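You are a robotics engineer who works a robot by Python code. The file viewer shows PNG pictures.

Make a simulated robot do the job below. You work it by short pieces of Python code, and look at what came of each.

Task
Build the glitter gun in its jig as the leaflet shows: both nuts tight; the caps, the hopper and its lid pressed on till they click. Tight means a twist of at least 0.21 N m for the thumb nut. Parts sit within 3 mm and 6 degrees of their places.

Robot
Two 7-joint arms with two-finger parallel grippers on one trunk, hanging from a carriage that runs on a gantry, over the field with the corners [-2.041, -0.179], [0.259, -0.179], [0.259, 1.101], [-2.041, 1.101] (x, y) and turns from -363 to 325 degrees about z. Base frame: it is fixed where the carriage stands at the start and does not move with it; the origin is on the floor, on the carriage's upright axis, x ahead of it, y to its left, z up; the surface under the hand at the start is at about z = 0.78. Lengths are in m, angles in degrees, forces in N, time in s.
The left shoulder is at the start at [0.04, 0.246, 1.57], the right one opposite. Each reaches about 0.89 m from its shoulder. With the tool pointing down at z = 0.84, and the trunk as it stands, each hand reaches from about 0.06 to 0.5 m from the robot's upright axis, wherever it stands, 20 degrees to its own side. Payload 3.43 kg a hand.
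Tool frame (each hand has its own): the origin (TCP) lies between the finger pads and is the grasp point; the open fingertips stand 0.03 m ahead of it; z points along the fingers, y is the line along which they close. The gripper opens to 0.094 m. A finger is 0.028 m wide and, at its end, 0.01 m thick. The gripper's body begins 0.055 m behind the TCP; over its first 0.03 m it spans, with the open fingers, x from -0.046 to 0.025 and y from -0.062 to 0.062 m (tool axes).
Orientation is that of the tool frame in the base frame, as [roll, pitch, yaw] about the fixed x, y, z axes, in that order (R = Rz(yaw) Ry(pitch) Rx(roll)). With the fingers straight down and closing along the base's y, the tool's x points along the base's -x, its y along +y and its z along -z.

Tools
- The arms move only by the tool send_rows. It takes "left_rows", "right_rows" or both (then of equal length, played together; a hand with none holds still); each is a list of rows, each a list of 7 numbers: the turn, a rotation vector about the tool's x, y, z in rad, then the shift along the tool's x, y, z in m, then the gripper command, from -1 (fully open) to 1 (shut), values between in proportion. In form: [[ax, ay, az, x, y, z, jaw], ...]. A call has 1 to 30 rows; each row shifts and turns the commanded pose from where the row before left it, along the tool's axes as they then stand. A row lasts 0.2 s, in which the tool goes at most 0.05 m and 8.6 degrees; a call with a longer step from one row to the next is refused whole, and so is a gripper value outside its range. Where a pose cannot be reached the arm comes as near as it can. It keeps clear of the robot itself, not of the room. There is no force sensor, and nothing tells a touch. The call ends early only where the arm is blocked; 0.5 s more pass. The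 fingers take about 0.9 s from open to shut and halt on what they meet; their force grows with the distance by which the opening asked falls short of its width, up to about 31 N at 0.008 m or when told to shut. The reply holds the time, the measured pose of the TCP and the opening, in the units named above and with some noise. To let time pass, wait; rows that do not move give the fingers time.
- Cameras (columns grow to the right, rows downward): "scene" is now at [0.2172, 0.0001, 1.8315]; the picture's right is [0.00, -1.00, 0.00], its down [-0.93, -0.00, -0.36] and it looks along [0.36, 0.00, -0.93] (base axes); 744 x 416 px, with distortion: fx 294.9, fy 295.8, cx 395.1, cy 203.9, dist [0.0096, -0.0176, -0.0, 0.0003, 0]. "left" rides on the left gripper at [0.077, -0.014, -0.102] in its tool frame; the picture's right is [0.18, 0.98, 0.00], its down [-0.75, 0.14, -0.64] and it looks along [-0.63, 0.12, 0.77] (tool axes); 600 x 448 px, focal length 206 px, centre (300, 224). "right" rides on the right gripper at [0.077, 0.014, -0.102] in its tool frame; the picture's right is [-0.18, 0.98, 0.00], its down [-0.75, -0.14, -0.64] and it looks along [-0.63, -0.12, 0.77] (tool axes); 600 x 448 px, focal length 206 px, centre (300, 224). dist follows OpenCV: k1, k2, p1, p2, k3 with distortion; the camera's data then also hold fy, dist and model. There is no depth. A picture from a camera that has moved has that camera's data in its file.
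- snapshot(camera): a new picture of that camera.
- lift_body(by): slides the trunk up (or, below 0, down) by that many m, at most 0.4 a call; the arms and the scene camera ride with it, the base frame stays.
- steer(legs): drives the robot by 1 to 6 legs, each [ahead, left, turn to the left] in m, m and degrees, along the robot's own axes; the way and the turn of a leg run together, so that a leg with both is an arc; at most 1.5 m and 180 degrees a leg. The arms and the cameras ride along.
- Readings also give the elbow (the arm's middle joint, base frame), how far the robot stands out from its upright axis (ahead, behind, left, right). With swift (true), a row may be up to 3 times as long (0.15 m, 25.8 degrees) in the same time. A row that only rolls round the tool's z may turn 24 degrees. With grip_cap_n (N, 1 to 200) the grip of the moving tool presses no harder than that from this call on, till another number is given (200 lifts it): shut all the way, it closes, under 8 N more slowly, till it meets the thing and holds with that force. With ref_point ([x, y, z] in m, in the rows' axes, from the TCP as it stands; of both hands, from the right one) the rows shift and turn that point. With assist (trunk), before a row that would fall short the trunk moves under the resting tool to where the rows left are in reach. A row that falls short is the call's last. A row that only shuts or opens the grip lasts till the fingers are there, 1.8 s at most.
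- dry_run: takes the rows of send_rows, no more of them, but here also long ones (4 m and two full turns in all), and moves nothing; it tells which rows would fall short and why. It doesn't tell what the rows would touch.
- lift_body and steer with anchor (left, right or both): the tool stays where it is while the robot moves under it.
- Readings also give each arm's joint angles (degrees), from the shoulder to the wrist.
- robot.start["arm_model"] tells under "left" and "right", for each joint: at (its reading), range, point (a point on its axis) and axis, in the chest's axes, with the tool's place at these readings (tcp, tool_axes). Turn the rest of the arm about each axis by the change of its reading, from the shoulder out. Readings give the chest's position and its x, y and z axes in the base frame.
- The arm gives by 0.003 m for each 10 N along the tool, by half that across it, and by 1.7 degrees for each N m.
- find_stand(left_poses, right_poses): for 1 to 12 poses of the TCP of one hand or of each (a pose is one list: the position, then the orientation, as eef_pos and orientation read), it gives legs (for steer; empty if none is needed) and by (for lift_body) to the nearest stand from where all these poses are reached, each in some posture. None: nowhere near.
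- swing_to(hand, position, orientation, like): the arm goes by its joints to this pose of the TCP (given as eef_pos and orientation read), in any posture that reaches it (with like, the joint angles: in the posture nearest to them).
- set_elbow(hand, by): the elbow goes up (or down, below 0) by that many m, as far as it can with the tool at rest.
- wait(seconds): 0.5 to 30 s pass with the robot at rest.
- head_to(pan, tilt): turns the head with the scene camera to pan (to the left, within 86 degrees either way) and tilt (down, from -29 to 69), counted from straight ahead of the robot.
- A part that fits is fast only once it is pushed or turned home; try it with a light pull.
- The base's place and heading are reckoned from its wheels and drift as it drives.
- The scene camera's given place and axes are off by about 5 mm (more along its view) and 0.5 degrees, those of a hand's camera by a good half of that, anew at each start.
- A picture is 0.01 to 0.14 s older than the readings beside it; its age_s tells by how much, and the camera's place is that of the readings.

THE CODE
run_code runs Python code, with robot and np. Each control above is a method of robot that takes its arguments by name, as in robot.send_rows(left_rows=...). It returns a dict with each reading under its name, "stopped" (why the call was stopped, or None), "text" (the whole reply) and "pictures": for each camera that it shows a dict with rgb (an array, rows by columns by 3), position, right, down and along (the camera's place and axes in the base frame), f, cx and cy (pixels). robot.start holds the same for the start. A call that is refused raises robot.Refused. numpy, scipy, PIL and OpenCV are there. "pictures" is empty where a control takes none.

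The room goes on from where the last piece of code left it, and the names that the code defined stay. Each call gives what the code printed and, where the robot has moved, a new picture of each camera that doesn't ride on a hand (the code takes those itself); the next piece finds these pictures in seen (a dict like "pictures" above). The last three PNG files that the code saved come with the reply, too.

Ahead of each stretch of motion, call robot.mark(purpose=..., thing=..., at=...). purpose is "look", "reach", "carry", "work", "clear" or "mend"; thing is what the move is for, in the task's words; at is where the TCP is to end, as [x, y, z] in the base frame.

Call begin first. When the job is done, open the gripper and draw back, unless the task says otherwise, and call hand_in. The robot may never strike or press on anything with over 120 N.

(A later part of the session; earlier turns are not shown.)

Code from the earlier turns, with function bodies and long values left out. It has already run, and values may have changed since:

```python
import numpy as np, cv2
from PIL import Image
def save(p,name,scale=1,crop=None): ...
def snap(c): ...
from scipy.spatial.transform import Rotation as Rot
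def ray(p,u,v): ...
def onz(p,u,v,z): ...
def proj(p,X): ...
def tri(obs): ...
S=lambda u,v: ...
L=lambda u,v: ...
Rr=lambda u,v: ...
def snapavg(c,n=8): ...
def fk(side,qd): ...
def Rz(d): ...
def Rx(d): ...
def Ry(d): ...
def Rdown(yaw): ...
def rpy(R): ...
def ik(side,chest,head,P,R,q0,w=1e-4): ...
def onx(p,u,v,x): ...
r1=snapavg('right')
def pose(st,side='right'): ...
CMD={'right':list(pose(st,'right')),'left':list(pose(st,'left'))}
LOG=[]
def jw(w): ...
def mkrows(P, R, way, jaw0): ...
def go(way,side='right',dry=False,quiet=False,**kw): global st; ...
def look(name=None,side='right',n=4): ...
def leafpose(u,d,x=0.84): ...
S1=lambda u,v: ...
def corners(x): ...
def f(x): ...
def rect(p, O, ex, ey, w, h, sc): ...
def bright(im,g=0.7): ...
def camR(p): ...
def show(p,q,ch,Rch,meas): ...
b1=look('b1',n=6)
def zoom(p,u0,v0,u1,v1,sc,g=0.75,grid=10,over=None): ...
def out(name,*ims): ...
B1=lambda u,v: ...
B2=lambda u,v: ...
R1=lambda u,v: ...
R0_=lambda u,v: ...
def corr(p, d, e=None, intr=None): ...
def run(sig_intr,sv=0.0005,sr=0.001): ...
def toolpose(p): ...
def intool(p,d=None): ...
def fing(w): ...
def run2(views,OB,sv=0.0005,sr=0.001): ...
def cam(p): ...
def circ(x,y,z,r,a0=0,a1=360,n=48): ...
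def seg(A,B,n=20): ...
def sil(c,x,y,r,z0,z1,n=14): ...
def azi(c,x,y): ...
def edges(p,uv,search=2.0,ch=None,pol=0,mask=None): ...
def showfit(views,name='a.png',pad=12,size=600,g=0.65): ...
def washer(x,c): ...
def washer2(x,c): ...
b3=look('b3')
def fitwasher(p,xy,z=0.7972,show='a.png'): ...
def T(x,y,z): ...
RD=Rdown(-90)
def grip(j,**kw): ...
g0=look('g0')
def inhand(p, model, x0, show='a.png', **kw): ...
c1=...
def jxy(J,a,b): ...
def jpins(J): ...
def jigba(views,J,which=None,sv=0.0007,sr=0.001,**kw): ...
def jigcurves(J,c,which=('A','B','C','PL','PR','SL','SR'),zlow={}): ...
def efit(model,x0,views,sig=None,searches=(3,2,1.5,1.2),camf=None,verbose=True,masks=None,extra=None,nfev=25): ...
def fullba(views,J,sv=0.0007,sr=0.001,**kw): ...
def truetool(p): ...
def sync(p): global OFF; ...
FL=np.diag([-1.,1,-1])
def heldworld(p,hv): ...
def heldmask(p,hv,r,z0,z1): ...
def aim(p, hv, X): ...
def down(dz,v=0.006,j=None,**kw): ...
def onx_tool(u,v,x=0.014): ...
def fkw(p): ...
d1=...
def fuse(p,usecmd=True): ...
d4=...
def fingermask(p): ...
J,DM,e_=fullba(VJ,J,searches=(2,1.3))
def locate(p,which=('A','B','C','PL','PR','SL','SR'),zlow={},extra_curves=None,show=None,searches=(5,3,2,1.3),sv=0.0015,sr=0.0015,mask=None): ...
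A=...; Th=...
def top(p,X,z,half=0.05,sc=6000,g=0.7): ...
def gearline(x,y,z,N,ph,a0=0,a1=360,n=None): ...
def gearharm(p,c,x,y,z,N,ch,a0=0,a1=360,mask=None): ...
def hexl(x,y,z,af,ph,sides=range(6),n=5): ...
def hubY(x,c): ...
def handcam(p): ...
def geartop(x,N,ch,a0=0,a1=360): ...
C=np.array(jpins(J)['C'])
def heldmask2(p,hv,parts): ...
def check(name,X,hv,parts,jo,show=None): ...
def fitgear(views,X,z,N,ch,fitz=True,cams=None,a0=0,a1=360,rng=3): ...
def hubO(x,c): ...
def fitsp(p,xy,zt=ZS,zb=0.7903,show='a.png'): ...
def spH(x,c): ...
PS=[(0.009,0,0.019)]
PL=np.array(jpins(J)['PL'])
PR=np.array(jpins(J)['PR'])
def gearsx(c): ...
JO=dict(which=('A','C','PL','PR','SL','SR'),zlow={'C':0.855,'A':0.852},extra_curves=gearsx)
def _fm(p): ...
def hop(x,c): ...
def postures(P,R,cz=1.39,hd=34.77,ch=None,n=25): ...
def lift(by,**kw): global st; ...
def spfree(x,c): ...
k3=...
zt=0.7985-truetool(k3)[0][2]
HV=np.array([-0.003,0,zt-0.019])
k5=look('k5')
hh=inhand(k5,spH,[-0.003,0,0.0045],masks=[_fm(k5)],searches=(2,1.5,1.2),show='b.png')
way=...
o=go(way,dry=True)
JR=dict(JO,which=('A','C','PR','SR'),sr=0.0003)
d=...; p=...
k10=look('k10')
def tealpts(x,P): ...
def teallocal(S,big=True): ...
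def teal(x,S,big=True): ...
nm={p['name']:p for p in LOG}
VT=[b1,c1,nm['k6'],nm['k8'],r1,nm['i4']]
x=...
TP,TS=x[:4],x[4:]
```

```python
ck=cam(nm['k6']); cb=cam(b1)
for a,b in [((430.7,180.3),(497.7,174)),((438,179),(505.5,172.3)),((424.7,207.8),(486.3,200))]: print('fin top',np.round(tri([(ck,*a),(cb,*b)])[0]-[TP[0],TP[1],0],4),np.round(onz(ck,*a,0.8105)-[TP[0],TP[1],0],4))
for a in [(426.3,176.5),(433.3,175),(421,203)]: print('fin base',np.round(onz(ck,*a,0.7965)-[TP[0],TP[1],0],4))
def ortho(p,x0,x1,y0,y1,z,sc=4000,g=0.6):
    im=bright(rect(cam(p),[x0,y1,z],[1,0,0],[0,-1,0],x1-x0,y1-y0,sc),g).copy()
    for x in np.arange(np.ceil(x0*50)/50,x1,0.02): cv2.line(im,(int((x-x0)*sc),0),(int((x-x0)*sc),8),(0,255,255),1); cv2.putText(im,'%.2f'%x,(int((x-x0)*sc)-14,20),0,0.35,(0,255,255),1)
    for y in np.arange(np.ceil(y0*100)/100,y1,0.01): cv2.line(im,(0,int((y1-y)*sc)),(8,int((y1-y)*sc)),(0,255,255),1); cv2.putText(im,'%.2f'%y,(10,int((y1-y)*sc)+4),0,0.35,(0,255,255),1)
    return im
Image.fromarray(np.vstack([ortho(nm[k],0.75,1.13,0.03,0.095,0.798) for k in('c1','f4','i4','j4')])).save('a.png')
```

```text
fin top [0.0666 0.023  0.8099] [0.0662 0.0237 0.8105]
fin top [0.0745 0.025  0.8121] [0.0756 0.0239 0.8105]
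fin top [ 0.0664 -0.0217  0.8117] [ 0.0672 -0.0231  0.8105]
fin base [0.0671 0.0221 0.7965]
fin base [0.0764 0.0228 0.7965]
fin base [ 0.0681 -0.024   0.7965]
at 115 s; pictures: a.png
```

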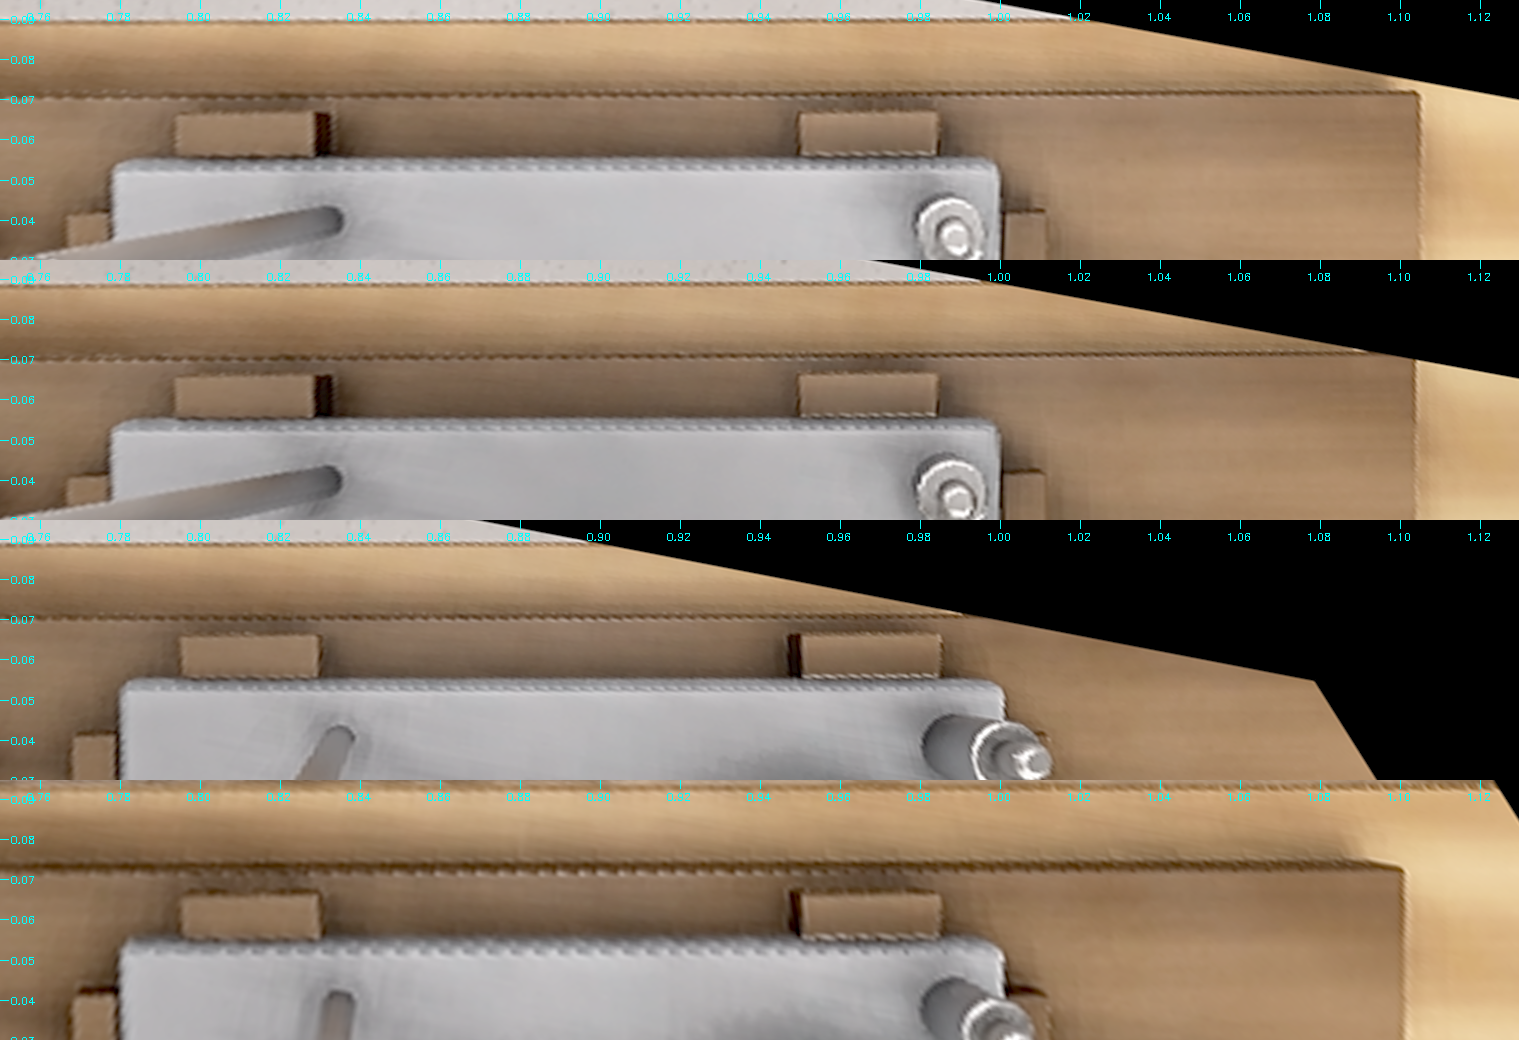

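```python
def lmk(x,c=None):
    zc,xa,xb,xc,xd,yo,sl,yb,xe,yt=x; Y=lambda X,y:y+sl*(X-0.9); o=[]
    for a,b in((xa,xb),(xc,xd)):
        o+=[seg([a+.002,Y(a,yo),zc],[b-.002,Y(b,yo),zc],20),seg([a,Y(a,yo)-.001,zc],[a,Y(a,yo)-.009,zc],10),seg([b,Y(b,yo)-.001,zc],[b,Y(b,yo)-.009,zc],10)]
    o+=[seg([0.70,Y(.7,yb),0.7903],[1.09,Y(1.09,yb),0.7903],60),seg([xe,0.066,0.7903],[xe+0.0001,0.0,0.7903],20),seg([0.70,Y(.7,yt),0.78],[1.0,Y(1.0,yt),0.78],40)]
    return o
VL=[nm[k] for k in('c1','c2','f4','i4','j4','e4','j5')]
LM=efit(lmk,[0.8,0.7945,0.830,0.950,0.985,0.0665,0.002,0.0712,1.109,0.091],VL,searches=(3,2,1.3),masks=[fingermask(p) for p in VL])
out('a.png',zoom(VL[0],100,0,480,130,4,over=efit.over[0])); out('b.png',zoom(VL[3],200,0,580,130,4,over=efit.over[3]))
def locate2(p,curves,sr=0.0004,sv=0.0012,searches=(4,2.5,1.3),show=None,keep=True):
    m=fingermask(p); Pc=toolpose(p)[0]; s_=np.mean([np.zeros(3),p['meas'][0]-Pc],0)
    e=efit(lambda x,c:curves(c),np.r_[0,0,0,s_],[p],sig=[sr]*3+[sv]*3,camf=lambda x,i,p:corr(p,DM,x),verbose=False,masks=[m],searches=searches)
    if show: showfit([p],show,size=1400)
    if not keep: return e
    p['e']=e; print('locate2',np.round(np.degrees(e[:3]),2),np.round(e[3:]*1e3,2),'n',efit.n,'mad',round(efit.mad,2),'tool',np.round(truetool(p)[0],4),'-cmd',np.round((truetool(p)[0]-p['cmd'][0])*1e3,1)); return sync(p)
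for p in VL:
    e=locate2(p,lambda c:lmk(LM),keep=False); print(p['name'],np.round((e[3:]-p['e'][3:])*1e3,2),np.round(np.degrees(e[:3]-p['e'][:3]),2))
```

```text
fit [0.8    0.7957 0.8296 0.95   0.984  0.0664 0.0029 0.0707 1.1089 0.0917] n 1264 / 1400 mad px 0.37
c1 [ 0.22 -0.22 -0.57] [0.01 0.07 0.02]
c2 [-0.09 -0.11 -0.06] [ 0. -0.  0.]
f4 [ 0.01  0.36 -0.1 ] [-0.06 -0.01 -0.09]
i4 [-0.16  0.07  0.45] [ 0.06 -0.02  0.03]
j4 [ 0.31 -0.02  0.95] [ 0.04  0.09 -0.01]
e4 [-0.2   0.55 -0.37] [-0.15 -0.06  0.03]
j5 [-0.38  0.18  0.58] [-0.03 -0.05  0.06]
at 115 s; pictures: a.png, b.png
```

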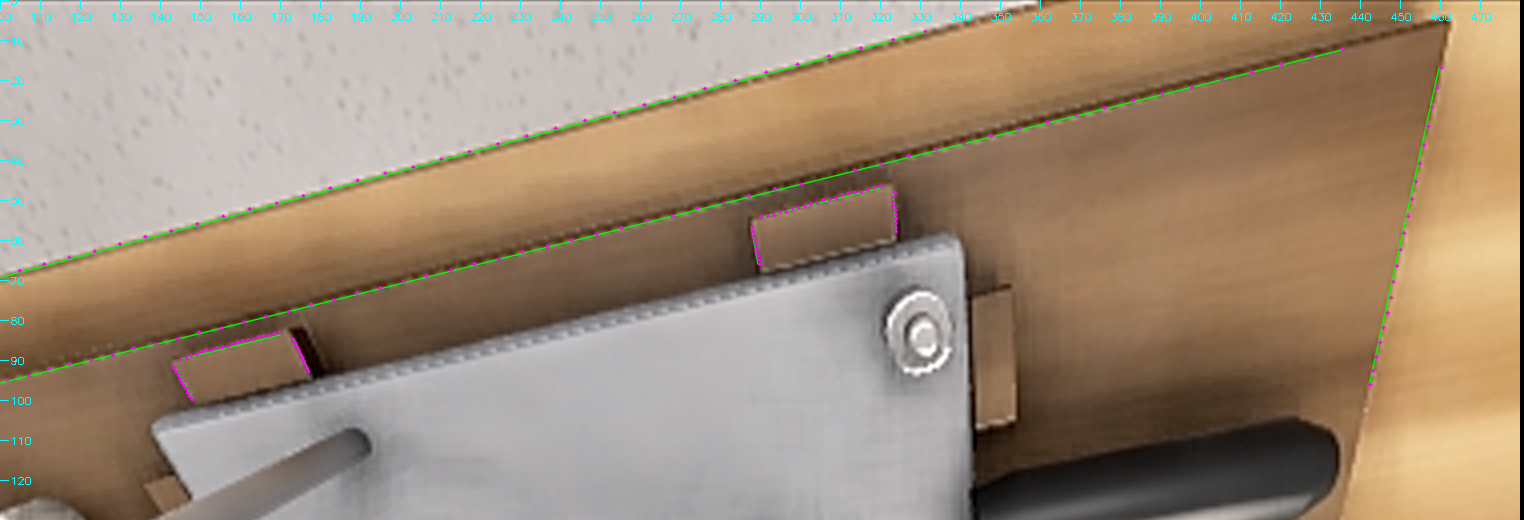

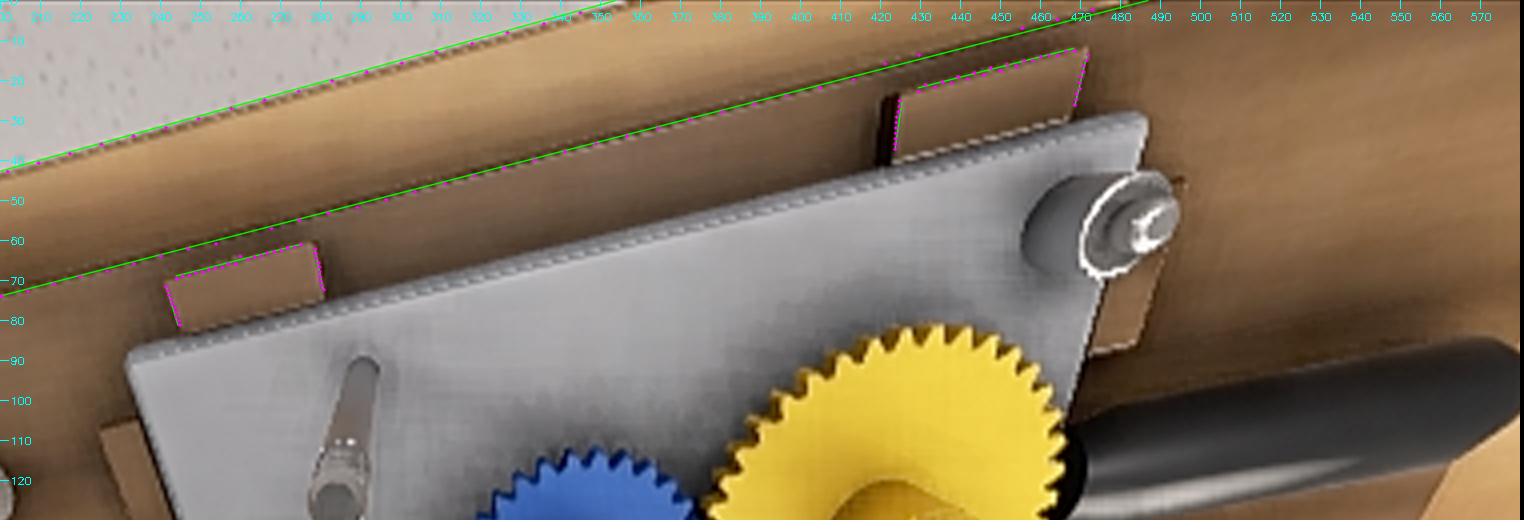

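```python
OFF=np.array([-0.002,0.0003,-0.002]); FIN=np.array([TP[0]+0.0713,TP[1]])
way=[(T(0.8344,-0.0696,0.874),RD,None),(T(0.836,-0.105,0.89),RD,None),(T(FIN[0],FIN[1],0.872),RD,jw(0.028))]
o=go(way+[(T(FIN[0],FIN[1],0.828),RD,None,0.02)],dry=True)
if 'every row' in o['text']:
    robot.mark(purpose='reach',thing='teal plate',at=[1.001,-0.177,0.829])
    go(way); m1=look('m1'); fuse(m1)
    tp=efit(lambda x,c:teal([x[0],x[1],x[2],0.7968],TS),TP[:3],[m1],masks=[fingermask(m1)],searches=(4,2.5,1.3)); showfit([m1],size=1300)
```

```text
10 rows: every row is in reach
t 117.5 pos [ 1.0004 -0.1771  0.8731] err mm [-2.7  0.3 -0.9] rot err [-0.2  0.1 -0. ] w 0.0275 q [32.4, 17.7, 30.6, 47.1, 26.5, -82.8, 63.7] chest z 1.391
m1 cam in cmd [ 77.7  12.7 -99.7] in meas [  77.    15.2 -100.9]
fused [ 1.0006 -0.1772  0.8723] spread [0.5 0.1 0.5]
fit [ 0.9297 -0.1774  0.0014] n 235 / 288 mad px 0.22
at 117 s; pictures: scene, a.png
```

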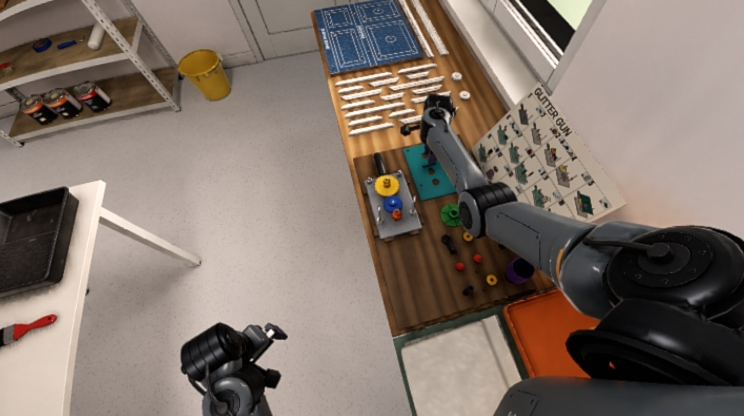

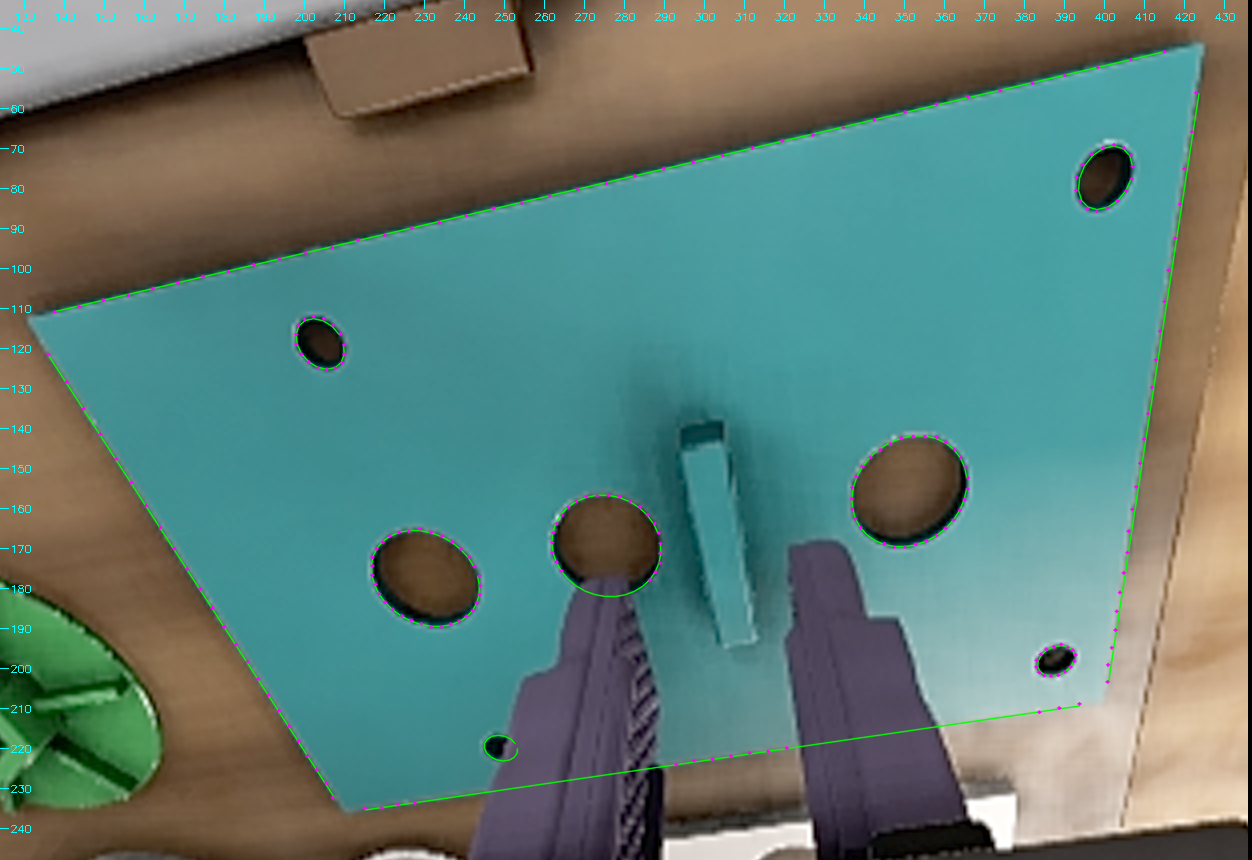

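```python
c_=cam(m1); fc=np.array([onz(c_,u,v,0.811) for u,v in[(294.5,144.6),(305.7,143),(304.3,195),(313.3,193.3)]]); print(np.round(fc,4),fc.mean(0))
F=fc.mean(0); RT=Rdown(-90+np.degrees(tp[2]))
go([(T(F[0],F[1],0.842),RT,None,0.02),(T(F[0],F[1],0.831),RT,None,0.006)])
m2=look('m2'); fuse(m2)
def teal6(x,big=True):
    R=Rot.from_rotvec([x[3],x[4],0]).as_matrix()@Rz(np.degrees(x[5])); return [(k@R.T+x[:3],dict(ch=[0,0.5,0.5])) for k in teallocal(TS,big)]
th0=np.array([0,-0.0713,0.7968-truetool(m2)[0][2],0,0,np.pi/2])
th=inhand(m2,lambda x,c:teal6(x),th0,masks=[_fm(m2)],searches=(4,2.5,1.3),show=None); print(np.degrees(th[3:]))
if abs(th[1]+0.0713)<0.003 and -0.0365<th[2]<-0.032:
    grip(1.0); m3=look('m3'); th=inhand(m3,lambda x,c:teal6(x),th,masks=[_fm(m3)],searches=(4,2.5,1.3),show=None); print(np.degrees(th[3:]))
    robot.mark(purpose='carry',thing='teal plate',at=[0.906,-0.0126,0.862])
    go([(CMD['right'][0]+[0,0,0.012],RT,None,0.012),(T(0.985,-0.170,0.93),RT,None,0.03)])
    m4=look('m4'); th4=inhand(m4,lambda x,c:teal6(x),th,masks=[_fm(m4)],searches=(6,4,2.5,1.3),show=None); print(np.degrees(th4[3:])); showfit([m4],size=1300)
```

```text
[[ 0.9977 -0.153   0.811 ]
 [ 1.0067 -0.1534  0.811 ]
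 [ 0.9974 -0.2004  0.811 ]
 [ 1.0059 -0.2001  0.811 ]] [ 1.00192726 -0.17673646  0.811     ]
t 118.7 pos [ 1.0022 -0.1766  0.8297] err mm [-2.3  0.4 -3. ] rot err [ 0.3   0.1  -0.08] w 0.0275 q [36.6, 19.1, 34.0, 33.4, 21.7, -72.6, 66.0] chest z 1.391
m2 cam in cmd [ 78.5  12.5 -99.1] in meas [  78.6   14.5 -101.7]
fused [ 1.0021 -0.1758  0.8298] spread [0.4 0.8 0.3]
fit [ 0.0025 -0.0723 -0.0334  0.0002 -0.0077  1.5717] n 183 / 288 mad px 0.22
[ 0.01068191 -0.43840044 90.04947333]
t 119.4 pos [ 1.0023 -0.1766  0.8298] err mm [-2.2  0.4 -2.9] rot err [ 0.3   0.1  -0.08] w 0.0095 q [36.7, 19.2, 34.0, 33.3, 21.7, -72.6, 66.0] chest z 1.391
m3 cam in cmd [ 78.4  12.7 -99.2] in meas [  78.5   14.6 -101.7]
fit [ 0.0026 -0.0716 -0.0333  0.0003 -0.008   1.5726] n 207 / 288 mad px 0.19
[ 0.0174945  -0.45865293 90.10193675]
t 120.9 pos [ 0.984  -0.1703  0.9303] err mm [-3.4  0.9 -2.5] rot err [ 0.3   0.1  -0.08] w 0.0094 q [27.0, 17.7, 25.0, 63.3, 33.1, -96.1, 61.7] chest z 1.391
m4 cam in cmd [ 78.7  12.3 -99. ] in meas [  78.3   15.4 -101.1]
fit [ 0.0022 -0.0714 -0.033  -0.0004 -0.005   1.5692] n 210 / 288 mad px 0.37
[-0.02526856 -0.28443772 89.90591151]
at 121 s; pictures: scene, a.png
```

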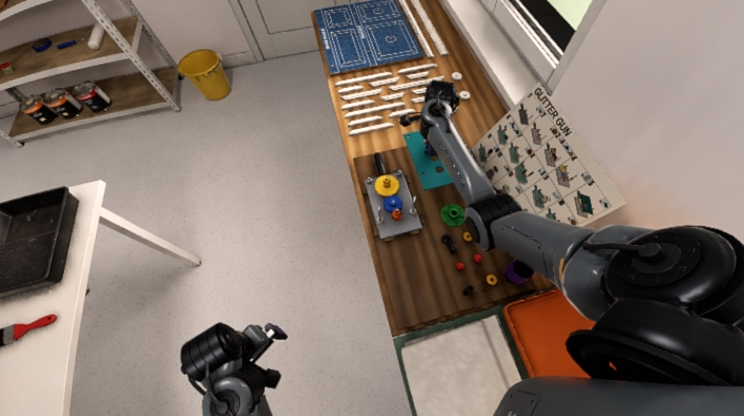

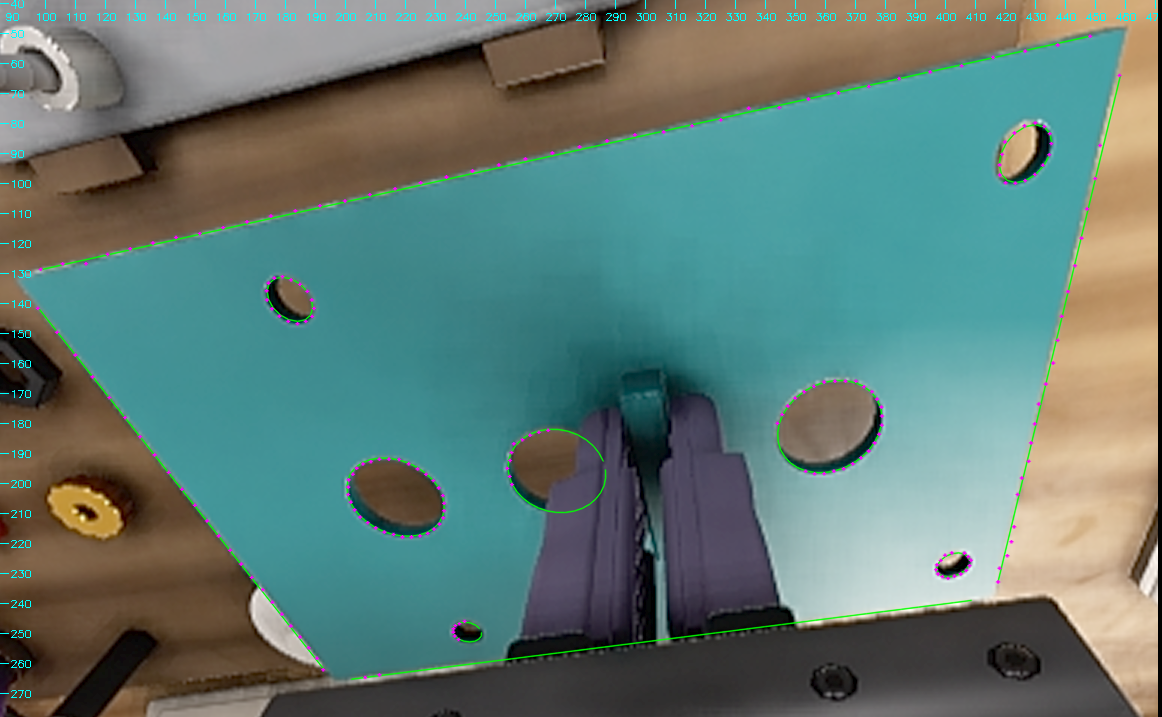

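```python
def teal6(x,big=True):
    R=Rot.from_rotvec([x[3],x[4],0]).as_matrix()@Rz(np.degrees(x[5])); return [(k@R.T+x[:3],dict(ch=[-0.9,0.6,0.6])) for k in teallocal(TS,big)]
tha=inhand(m3,lambda x,c:teal6(x),th,masks=[_fm(m3)],searches=(2.5,1.3),show=None); print(np.degrees(tha[3:]))
thb=inhand(m4,lambda x,c:teal6(x),th,masks=[_fm(m4)],searches=(2.5,1.3),show=None); print(np.degrees(thb[3:]))
TH=(th+tha+thb)/3
def Rin(x): return Rot.from_rotvec([x[3],x[4],0]).as_matrix()@Rz(np.degrees(x[5]))
HV=TH[:3]+Rin(TH)@[0,0,-0.006]
RJ=Rz(np.degrees(J[2]))
Rwant=RJ@Rin(TH).T@FL     # tool orientation that levels the plate
print(np.round(np.degrees(Rot.from_matrix(Rwant@RD.T).as_rotvec()),2), 'present error',np.round(np.degrees(Rot.from_matrix(toolpose(m4)[1]@m4['cmd'][1].T).as_rotvec()),2))
RTc=Rot.from_rotvec(np.radians([-0.1,-0.1,0])).as_matrix()@Rwant
OFF=np.array([-0.002,0.0008,-0.0025]); AT=np.array([A[0],A[1],J[14]])
way=[(T(0.965,-0.15,0.966),RTc,None,0.03),(Th(AT+[0,0,0.012],Rwant,HV),RTc,None,0.035),(Th(AT+[0,0,0.005],Rwant,HV),RTc,None)]
o=go(way,dry=True)
def tealmask(p):
    m=np.zeros((448,600),np.uint8); k=np.array([[a,b,z] for a in TS[:2] for b in(-TS[2],TS[2]) for z in(0,-0.006)])@Rin(TH).T+TH[:3]
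    cv2.fillConvexPoly(m,cv2.convexHull(np.round(proj(handcam(p),k)).astype(np.int32)),1); return cv2.dilate(m,np.ones((5,5),np.uint8))>0
def checkteal(name,show=None,p=None):
    p=p or look(name); p['mask']=tealmask(p); locate2(p,lambda c:lmk(LM),show=show)
    for n_,(a,b),X in(('PL',(0,J[6]),PL),('PR',(0,-J[6]),PR),('C',(J[5],0),C)):
        print(n_,np.round((heldworld(p,TH[:3]+Rin(TH)@[a,b,-0.006])-[X[0],X[1],J[14]])*1e3,2),end=' ')
    print('rot',np.round(np.degrees(Rot.from_matrix(truetool(p)[1]@Rwant.T).as_rotvec()),2))
    return p,(heldworld(p,HV)-AT)*1e3
if 'every row' in o['text']:
    go(way); p,d=checkteal('m5',show='a.png')
    thc=inhand(p,lambda x,c:teal6(x),th,masks=[_fm(p)],searches=(2.5,1.3),show=None); print(np.degrees(thc[3:]))
    out('b.png',zoom(p,165,120,205,160,14),zoom(p,222,232,262,272,14))
```

```text
fit [ 0.0025 -0.0716 -0.0334  0.0006 -0.0074  1.5725] n 210 / 288 mad px 0.17
[ 0.0332852  -0.42386581 90.09806535]
fit [ 0.0022 -0.0715 -0.033  -0.0031 -0.011   1.5699] n 212 / 288 mad px 0.33
[-0.17809327 -0.63185314 89.94857341]
[ 0.5  -0.04  0.06] present error [ 0.31  0.04 -0.13]
8 rows: every row is in reach
t 122.9 pos [ 0.9057 -0.0112  0.9594] err mm [-2.6  0.1 -0.9] rot err [-0.1   0.14 -0.06] w 0.0094 q [20.2, 12.8, 1.4, 82.4, 42.2, -107.7, 78.1] chest z 1.391
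m5 cam in cmd [  78.6   11.  -100. ] in meas [  78.3   13.3 -101.1]
locate2 [-0.   -0.01  0.08] [ 0.97 -0.33 -0.01] n 197 mad 0.21 tool [ 0.9056 -0.0102  0.9587] -cmd [-2.7  1.1 -1.6]
PL [-0.7   0.21  5.79] PR [-0.83  0.21  6.22] C [-0.72  0.07  5.9 ] rot [-0.23  0.05 -0.07]
fit [ 0.0026 -0.0716 -0.0333 -0.0003 -0.007   1.5714] n 212 / 288 mad px 0.23
[-0.0187915  -0.39874406 90.03283561]
at 123 s; pictures: scene, a.png, b.png
```

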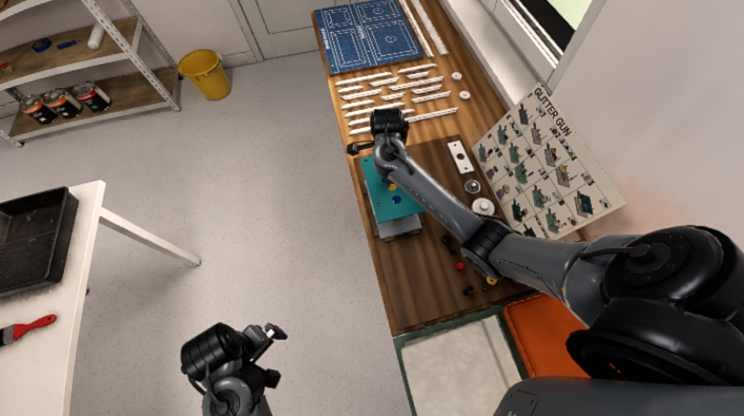

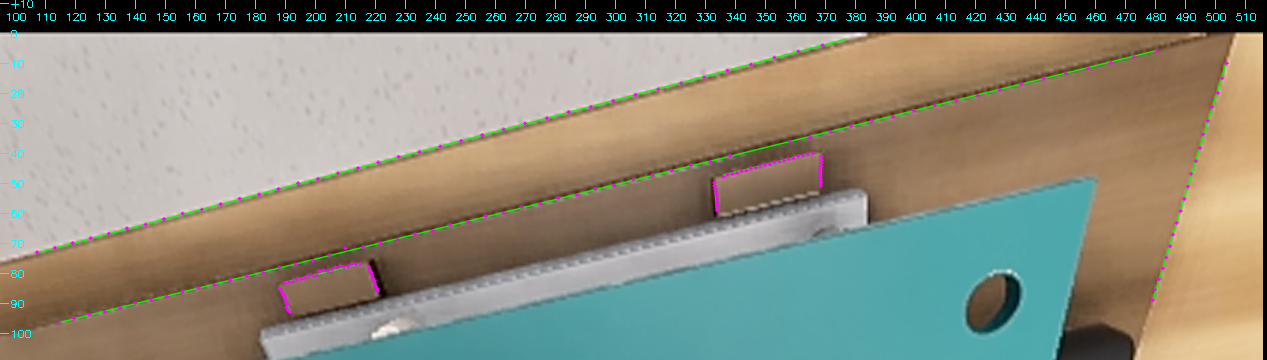

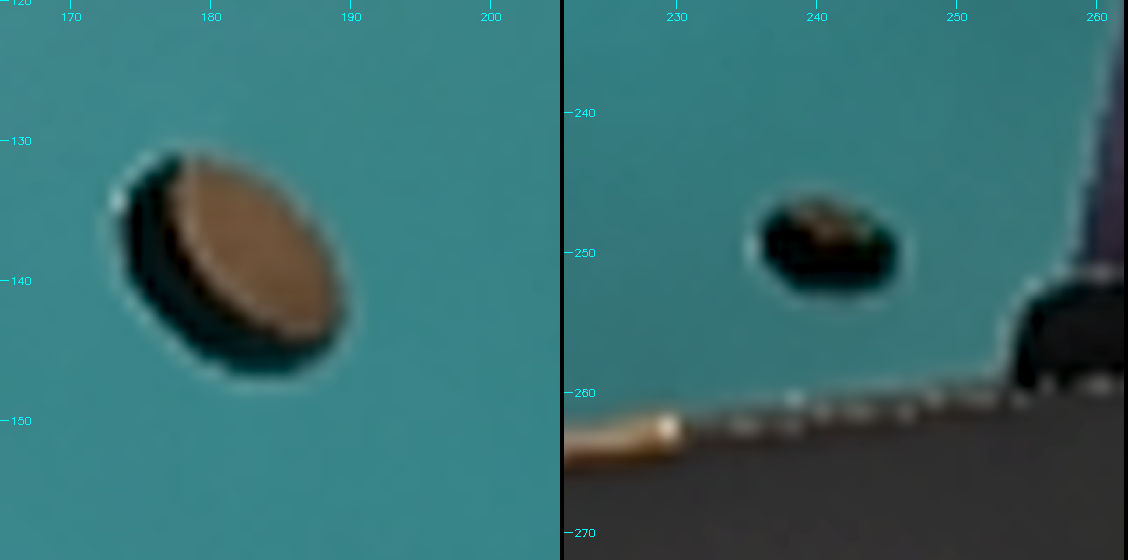

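```python
go([(aim(p,HV,AT+[0.0001,0,0.001]),RTc,None),(aim(p,HV,AT+[0.0001,0,-0.003]),RTc,None,0.004)])
p,d=checkteal('m6')
def holes(p,name='b.png'):
    ov=[(proj(cam(p),circ(X[0],X[1],X[2],0.0028)),(255,0,0),'l') for X in(PL,PR)]
    out(name,zoom(p,160,118,205,163,12,over=ov),zoom(p,218,228,263,273,12,over=ov))
holes(p)
```

```text
t 123.7 pos [ 0.907  -0.0109  0.9485] err mm [-2.2  0.6 -2.8] rot err [-0.11  0.24  0.04] w 0.0094 q [20.3, 11.8, 2.4, 80.8, 42.0, -105.8, 77.4] chest z 1.391
m6 cam in cmd [ 78.3  11.1 -98.6] in meas [  77.5   12.9 -101.6]
locate2 [0.   0.01 0.06] [ 0.7   0.15 -0.11] n 194 mad 0.18 tool [ 0.9065 -0.0104  0.9483] -cmd [-2.7  1.2 -3. ]
PL [ 0.15 -0.01 -4.81] PR [ 0.13 -0.01 -4.29] C [ 0.18 -0.03 -4.5 ] rot [-0.28 -0.02 -0.01]
at 124 s; pictures: scene, b.png
```

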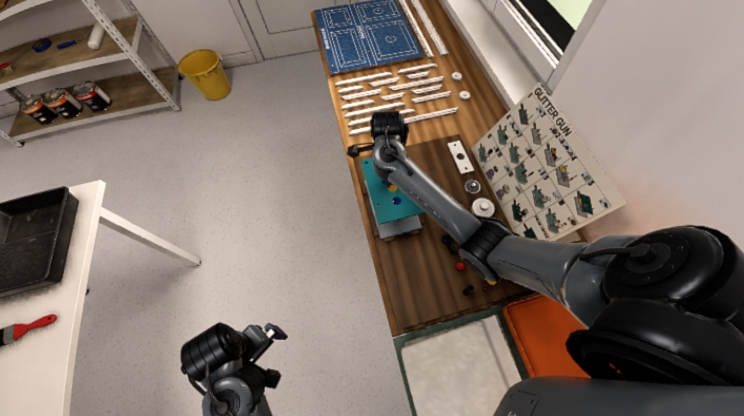

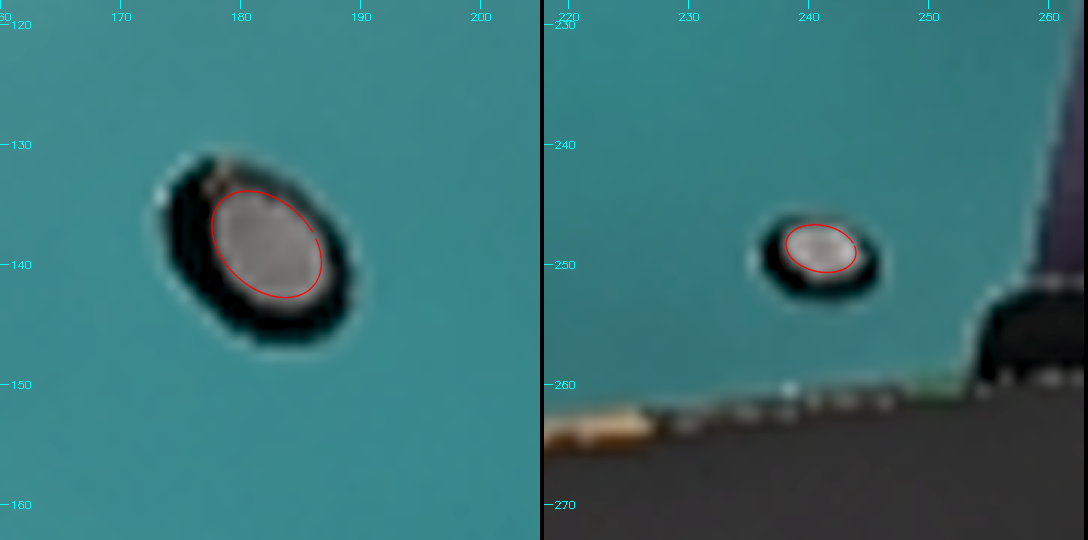

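```python
def tealz(z): return np.array([A[0],A[1],z])
def tealtilt(p):
    x=inhand(p,lambda x,c:teal6(x,False),TH,masks=[_fm(p)],searches=(2.5,1.3),show=None,verbose=False); print('in hand',np.round((x[:3]-TH[:3])*1e3,2),np.round(np.degrees(x[3:]-TH[3:]),2)); return x
go([(aim(p,HV,tealz(0.878)),RTc,None,0.008)])
p,d=checkteal('m7'); x=tealtilt(p)
if np.hypot(*d[:2])<1.2 and np.abs(np.degrees(x[3:]-TH[3:])).max()<1:
    go([(aim(p,HV,tealz(0.846)),RTc,None,0.008)])
    p,d=checkteal('m8'); x=tealtilt(p)
out('a.png',zoom(p,90,30,490,290,3))
```

```text
t 124.9 pos [ 0.905  -0.0102  0.9175] err mm [-4.   1.3 -2.9] rot err [-0.1   0.14 -0.06] w 0.0094 q [20.2, 8.9, 5.1, 76.8, 41.7, -100.3, 75.5] chest z 1.391
m7 cam in cmd [ 78.3  11.9 -98.1] in meas [  76.8   15.5 -101.1]
locate2 [-0.   -0.01 -0.03] [0.34 0.37 1.44] n 190 mad 0.2 tool [ 0.9066 -0.0101  0.9183] -cmd [-2.4  1.5 -2.1]
PL [  0.18   0.3  -34.64] PR [  0.17   0.3  -34.2 ] C [  0.21   0.29 -34.55] rot [-0.24  0.06 -0.01]
in hand [ 0.35 -0.05 -0.13] [0.02 0.07 0.05]
t 126.4 pos [ 0.9074 -0.0112  0.8839] err mm [-1.4  0.6 -3.4] rot err [-0.1   0.14 -0.06] w 0.0094 q [20.9, 5.9, 9.0, 71.5, 40.5, -93.8, 73.8] chest z 1.391
m8 cam in cmd [ 78.   12.4 -99.9] in meas [  77.2   13.4 -103.5]
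locate2 [-0.01 -0.02  0.07] [ 0.46  0.3  -0.55] n 182 mad 0.21 tool [ 0.907  -0.0105  0.8849] -cmd [-1.8  1.3 -2.3]
PL [  0.56  -0.05 -67.87] PR [  0.52  -0.05 -67.65] C [  0.58  -0.08 -67.92] rot [-0.12  0.08 -0.02]
in hand [ 0.42 -0.11 -0.17] [0.07 0.11 0.08]
at 126 s; pictures: scene, a.png
```

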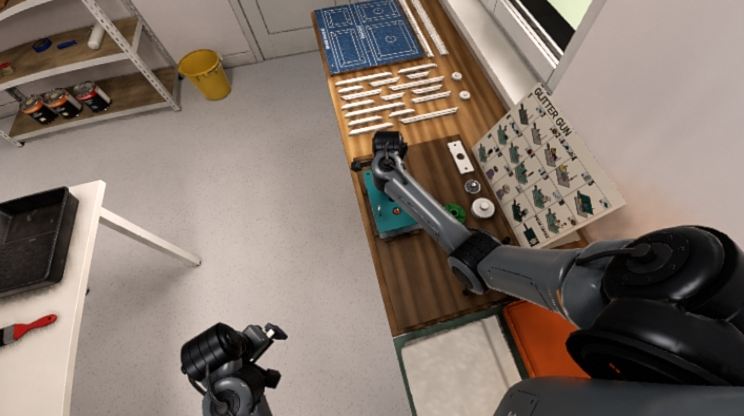

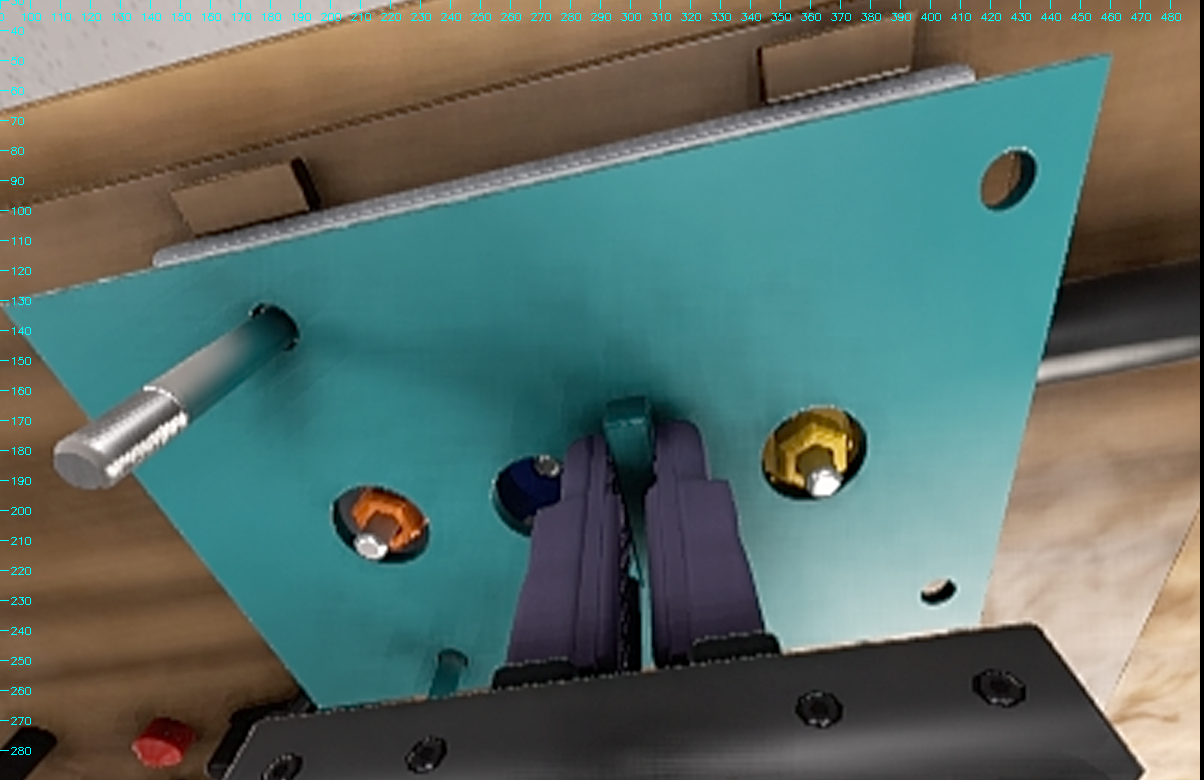

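```python
go([(aim(p,HV,tealz(0.8345)),RTc,None,0.004)])
p,d=checkteal('m9'); x=tealtilt(p); ok=abs(d[2]-(0.8345-J[14])*1e3)<2.5 and np.abs(np.degrees(x[3:]-TH[3:])).max()<0.8
if ok:
    go([(aim(p,HV,tealz(0.8225)),RTc,None,0.004)])
    p,d=checkteal('m10'); x=tealtilt(p); print('plate top z',heldworld(p,x[:3])[2])
out('a.png',zoom(p,60,30,490,290,3))
```

```text
t 127.3 pos [ 0.9047 -0.0114  0.8744] err mm [-3.5  0.4 -1.6] rot err [-0.11  0.24  0.04] w 0.0094 q [21.0, 4.9, 10.5, 69.8, 39.9, -91.7, 73.3] chest z 1.391
m9 cam in cmd [ 78.3  10.8 -98.9] in meas [  77.7   13.9 -100.7]
locate2 [-0.   -0.    0.05] [ 1.39 -0.52  0.47] n 178 mad 0.21 tool [ 0.9058 -0.011   0.8736] -cmd [-2.4  0.8 -2.4]
PL [ -0.62  -0.55 -79.21] PR [ -0.61  -0.55 -79.04] C [ -0.58  -0.53 -79.22] rot [-0.09  0.05  0.01]
in hand [ 0.38 -0.06 -0.16] [0.05 0.09 0.06]
t 128.2 pos [ 0.9046 -0.0108  0.8628] err mm [-4.2  0.4 -1.4] rot err [-0.1   0.04  0.13] w 0.0095 q [21.5, 4.0, 11.8, 67.7, 39.2, -89.2, 73.1] chest z 1.3909
m10 cam in cmd [ 79.9  12.2 -99.6] in meas [  79.3   16.5 -101.2]
locate2 [0.   0.02 0.08] [-0.6  -1.23  0.54] n 173 mad 0.22 tool [ 0.906  -0.0098  0.8628] -cmd [-2.8  1.5 -1.4]
PL [ -0.33   0.58 -90.34] PR [ -0.31   0.58 -89.91] C [ -0.28   0.61 -89.99] rot [-0.24 -0.07  0.01]
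in hand [ 0.27 -0.19  0.91] [-0.73  0.09  0.08]
plate top z 0.8302781328464444
at 128 s; pictures: scene, a.png
```

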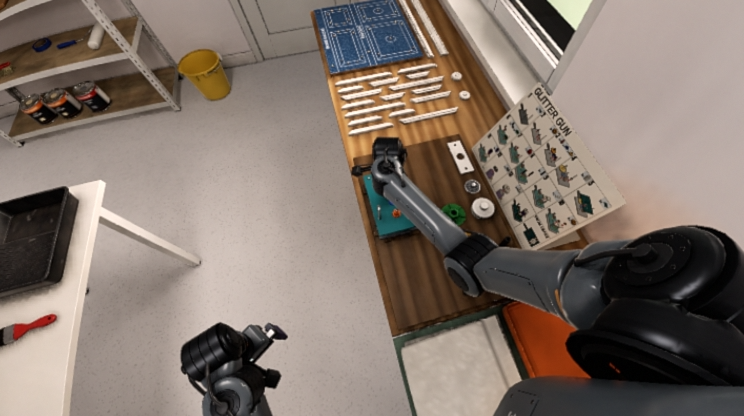

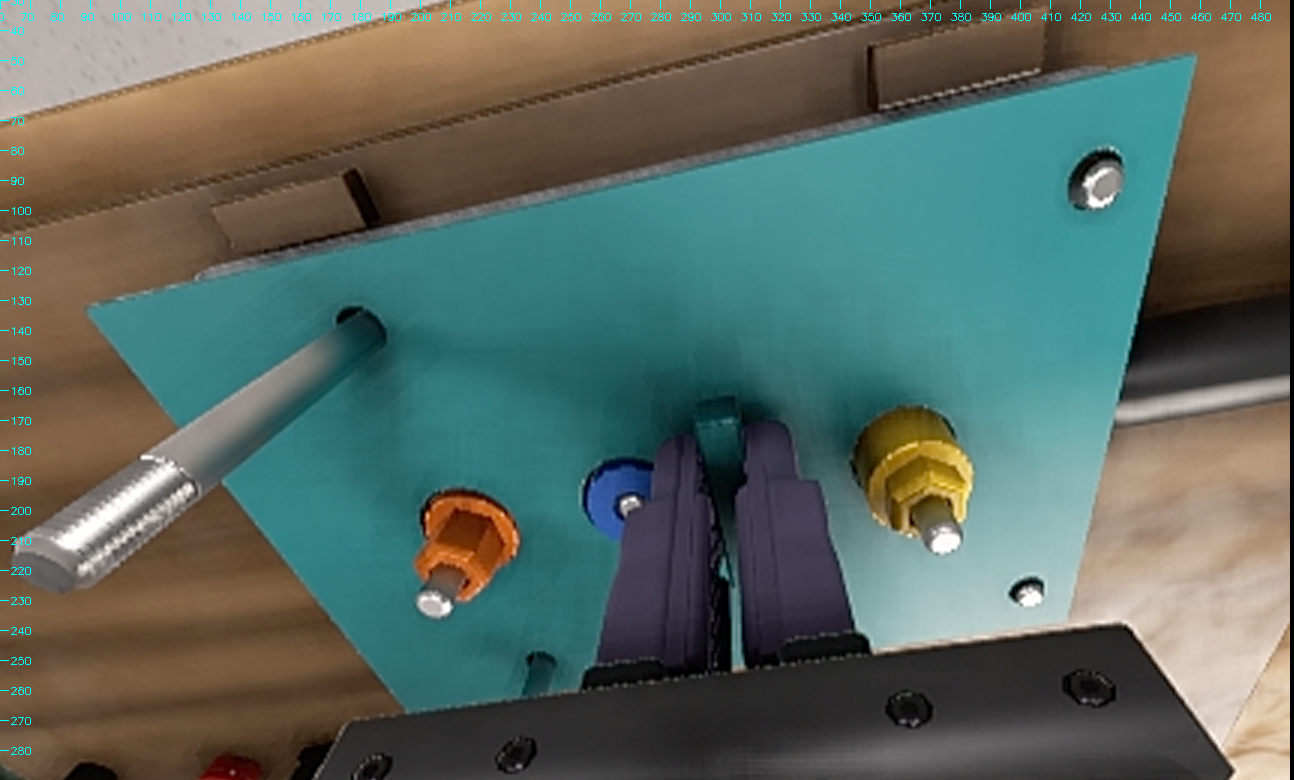

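```python
robot.mark(purpose='clear',thing='teal plate',at=[0.906,-0.011,0.92])
grip(jw(0.018)); p=look('m11'); p['mask']=tealmask(p); locate2(p,lambda c:lmk(LM))
tj=efit(lambda x,c:teal6(x,False),[A[0],A[1],0.828,0,0,J[2]],[p],masks=[_fm(p)],searches=(4,2.5,1.3)); print(np.degrees(tj[3:])); showfit([p],size=1300)
```

```text
t 129.0 pos [ 0.9048 -0.0107  0.8628] err mm [-4.   0.5 -1.4] rot err [-0.21  0.14  0.14] w 0.0175 q [21.5, 4.0, 11.8, 67.7, 39.2, -89.3, 73.1] chest z 1.391
m11 cam in cmd [ 80.   12.5 -99.6] in meas [  79.1   16.4 -101.3]
locate2 [-0.    0.    0.08] [-0.31 -1.14  0.34] n 175 mad 0.18 tool [ 0.9065 -0.0096  0.8626] -cmd [-2.3  1.6 -1.6]
fit [ 0.8347 -0.0124  0.8286 -0.0018 -0.0004  0.0038] n 126 / 192 mad px 0.25
[-0.10214243 -0.02053789  0.21740987]
at 129 s; pictures: scene, a.png
```

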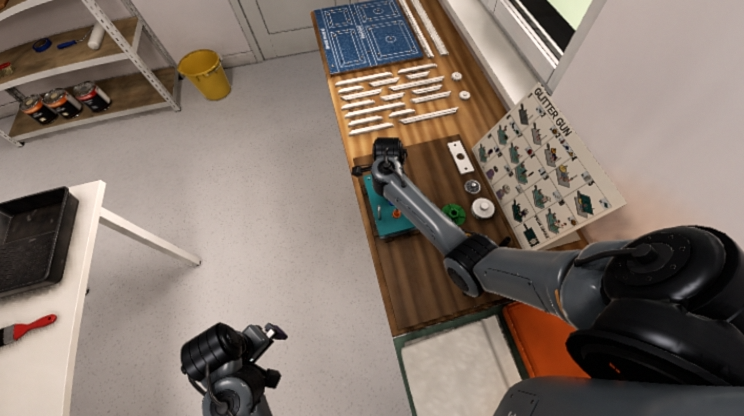

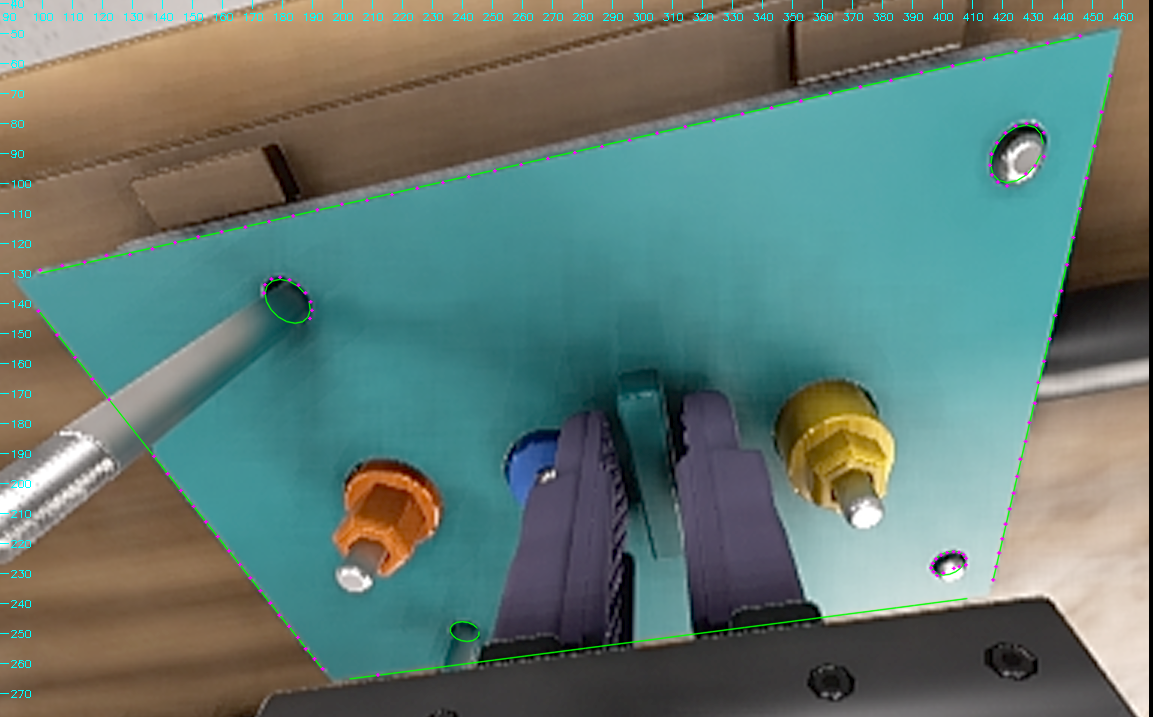

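```python
nm={p['name']:p for p in LOG}; TJ=np.array([tj[0],tj[1],J[2],0.8286])
GR=[0.33,0.33,0.33]
def crank(x,c,S):
    # x: ring centre x,y, bottom z, arm direction (deg); S: ring height, inner AF, outer AF, knob distance, knob radius, knob top
    a=np.radians(x[3]); kx,ky=x[0]+S[3]*np.cos(a),x[1]+S[3]*np.sin(a); az=azi(c,kx,ky)
    return hexl(x[0],x[1],x[2]+S[0],S[1],x[3]+30,n=8)+hexl(x[0],x[1],x[2]+S[0],S[2],x[3]+30,n=10)+[circ(kx,ky,x[2]+S[5],S[4],n=32)]+sil(c,kx,ky,S[4],x[2]+0.012,x[2]+S[5]-0.002,12)
vs=[b3,d1,nm['h1'],nm['f1'],g0]
for p in vs: print(p['name'],np.round(proj(cam(p),[0.727,-0.142,0.8])[0]))
print(tri([(cam(d1),315/2.5,543/2.5),(cam(b1),716/2.5,516/2.5),(cam(c1),161,255)]),tri([(cam(d1),412/2.5,575/2.5),(cam(b3),1008/2.5,468/2.5),(cam(b1),781/2.5,480/2.5)]))
vs=[b3,d1,nm['h1'],b1]
x=efit(lambda x,c:crank([x[0],x[1],0.7903,x[2]],c,x[3:]),[0.727,-0.1425,185,0.009,0.0175,0.028,0.040,0.008,0.035],vs,masks=[_fm(p) for p in vs],searches=(3,2,1.3)); showfit(vs[:2],'a.png',size=700,g=0.45)
CK=np.array([x[0],x[1],0.7903,x[2]]); CS=x[3:]
def spin(x,c,S):
    # x: centre, bottom z, corner direction; S: hub height, inner AF, outer AF, disc radius, disc thickness
    return hexl(x[0],x[1],x[2]+S[0],S[1],x[3],n=8)+hexl(x[0],x[1],x[2]+S[0],S[2],x[3],n=10)+[circ(x[0],x[1],x[2]+S[4],S[3],n=72)]
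vs=[b3,nm['d6'],nm['m1'],nm['f1'],b1]
x=efit(lambda x,c:spin([x[0],x[1],0.7903,x[2]],c,x[3:]),[0.7995,-0.1921,29,0.016,0.017,0.027,0.040,0.003],vs,masks=[_fm(p) for p in vs],searches=(3,2,1.3)); showfit(vs[:2],'b.png',size=700,g=0.55)
SP=np.array([x[0],x[1],0.7903,x[2]]); SS=x[3:]
```

```text
b3 [403. 189.]
d1 [167. 231.]
h1 [252. 267.]
f1 [317. 239.]
g0 [438. 227.]
(array([ 0.68631977, -0.1469344 ,  0.82261393]), [array([ 1.5, -0.4]), array([0. , 0.7]), array([-0.2,  0.1])]) (array([ 0.72790111, -0.14390412,  0.79681275]), [array([ 2.2, -0. ]), array([-0.3,  1.3]), array([-0.4,  0.5])])
fit [  0.727   -0.1433 183.9522   0.0087   0.0197   0.0284   0.04     0.0083   0.0343] n 402 / 656 mad px 0.34
fit [ 0.7994 -0.192  28.3346  0.018   0.0188  0.0289  0.0398  0.0026] n 612 / 900 mad px 0.41
at 129 s; pictures: a.png, b.png
```

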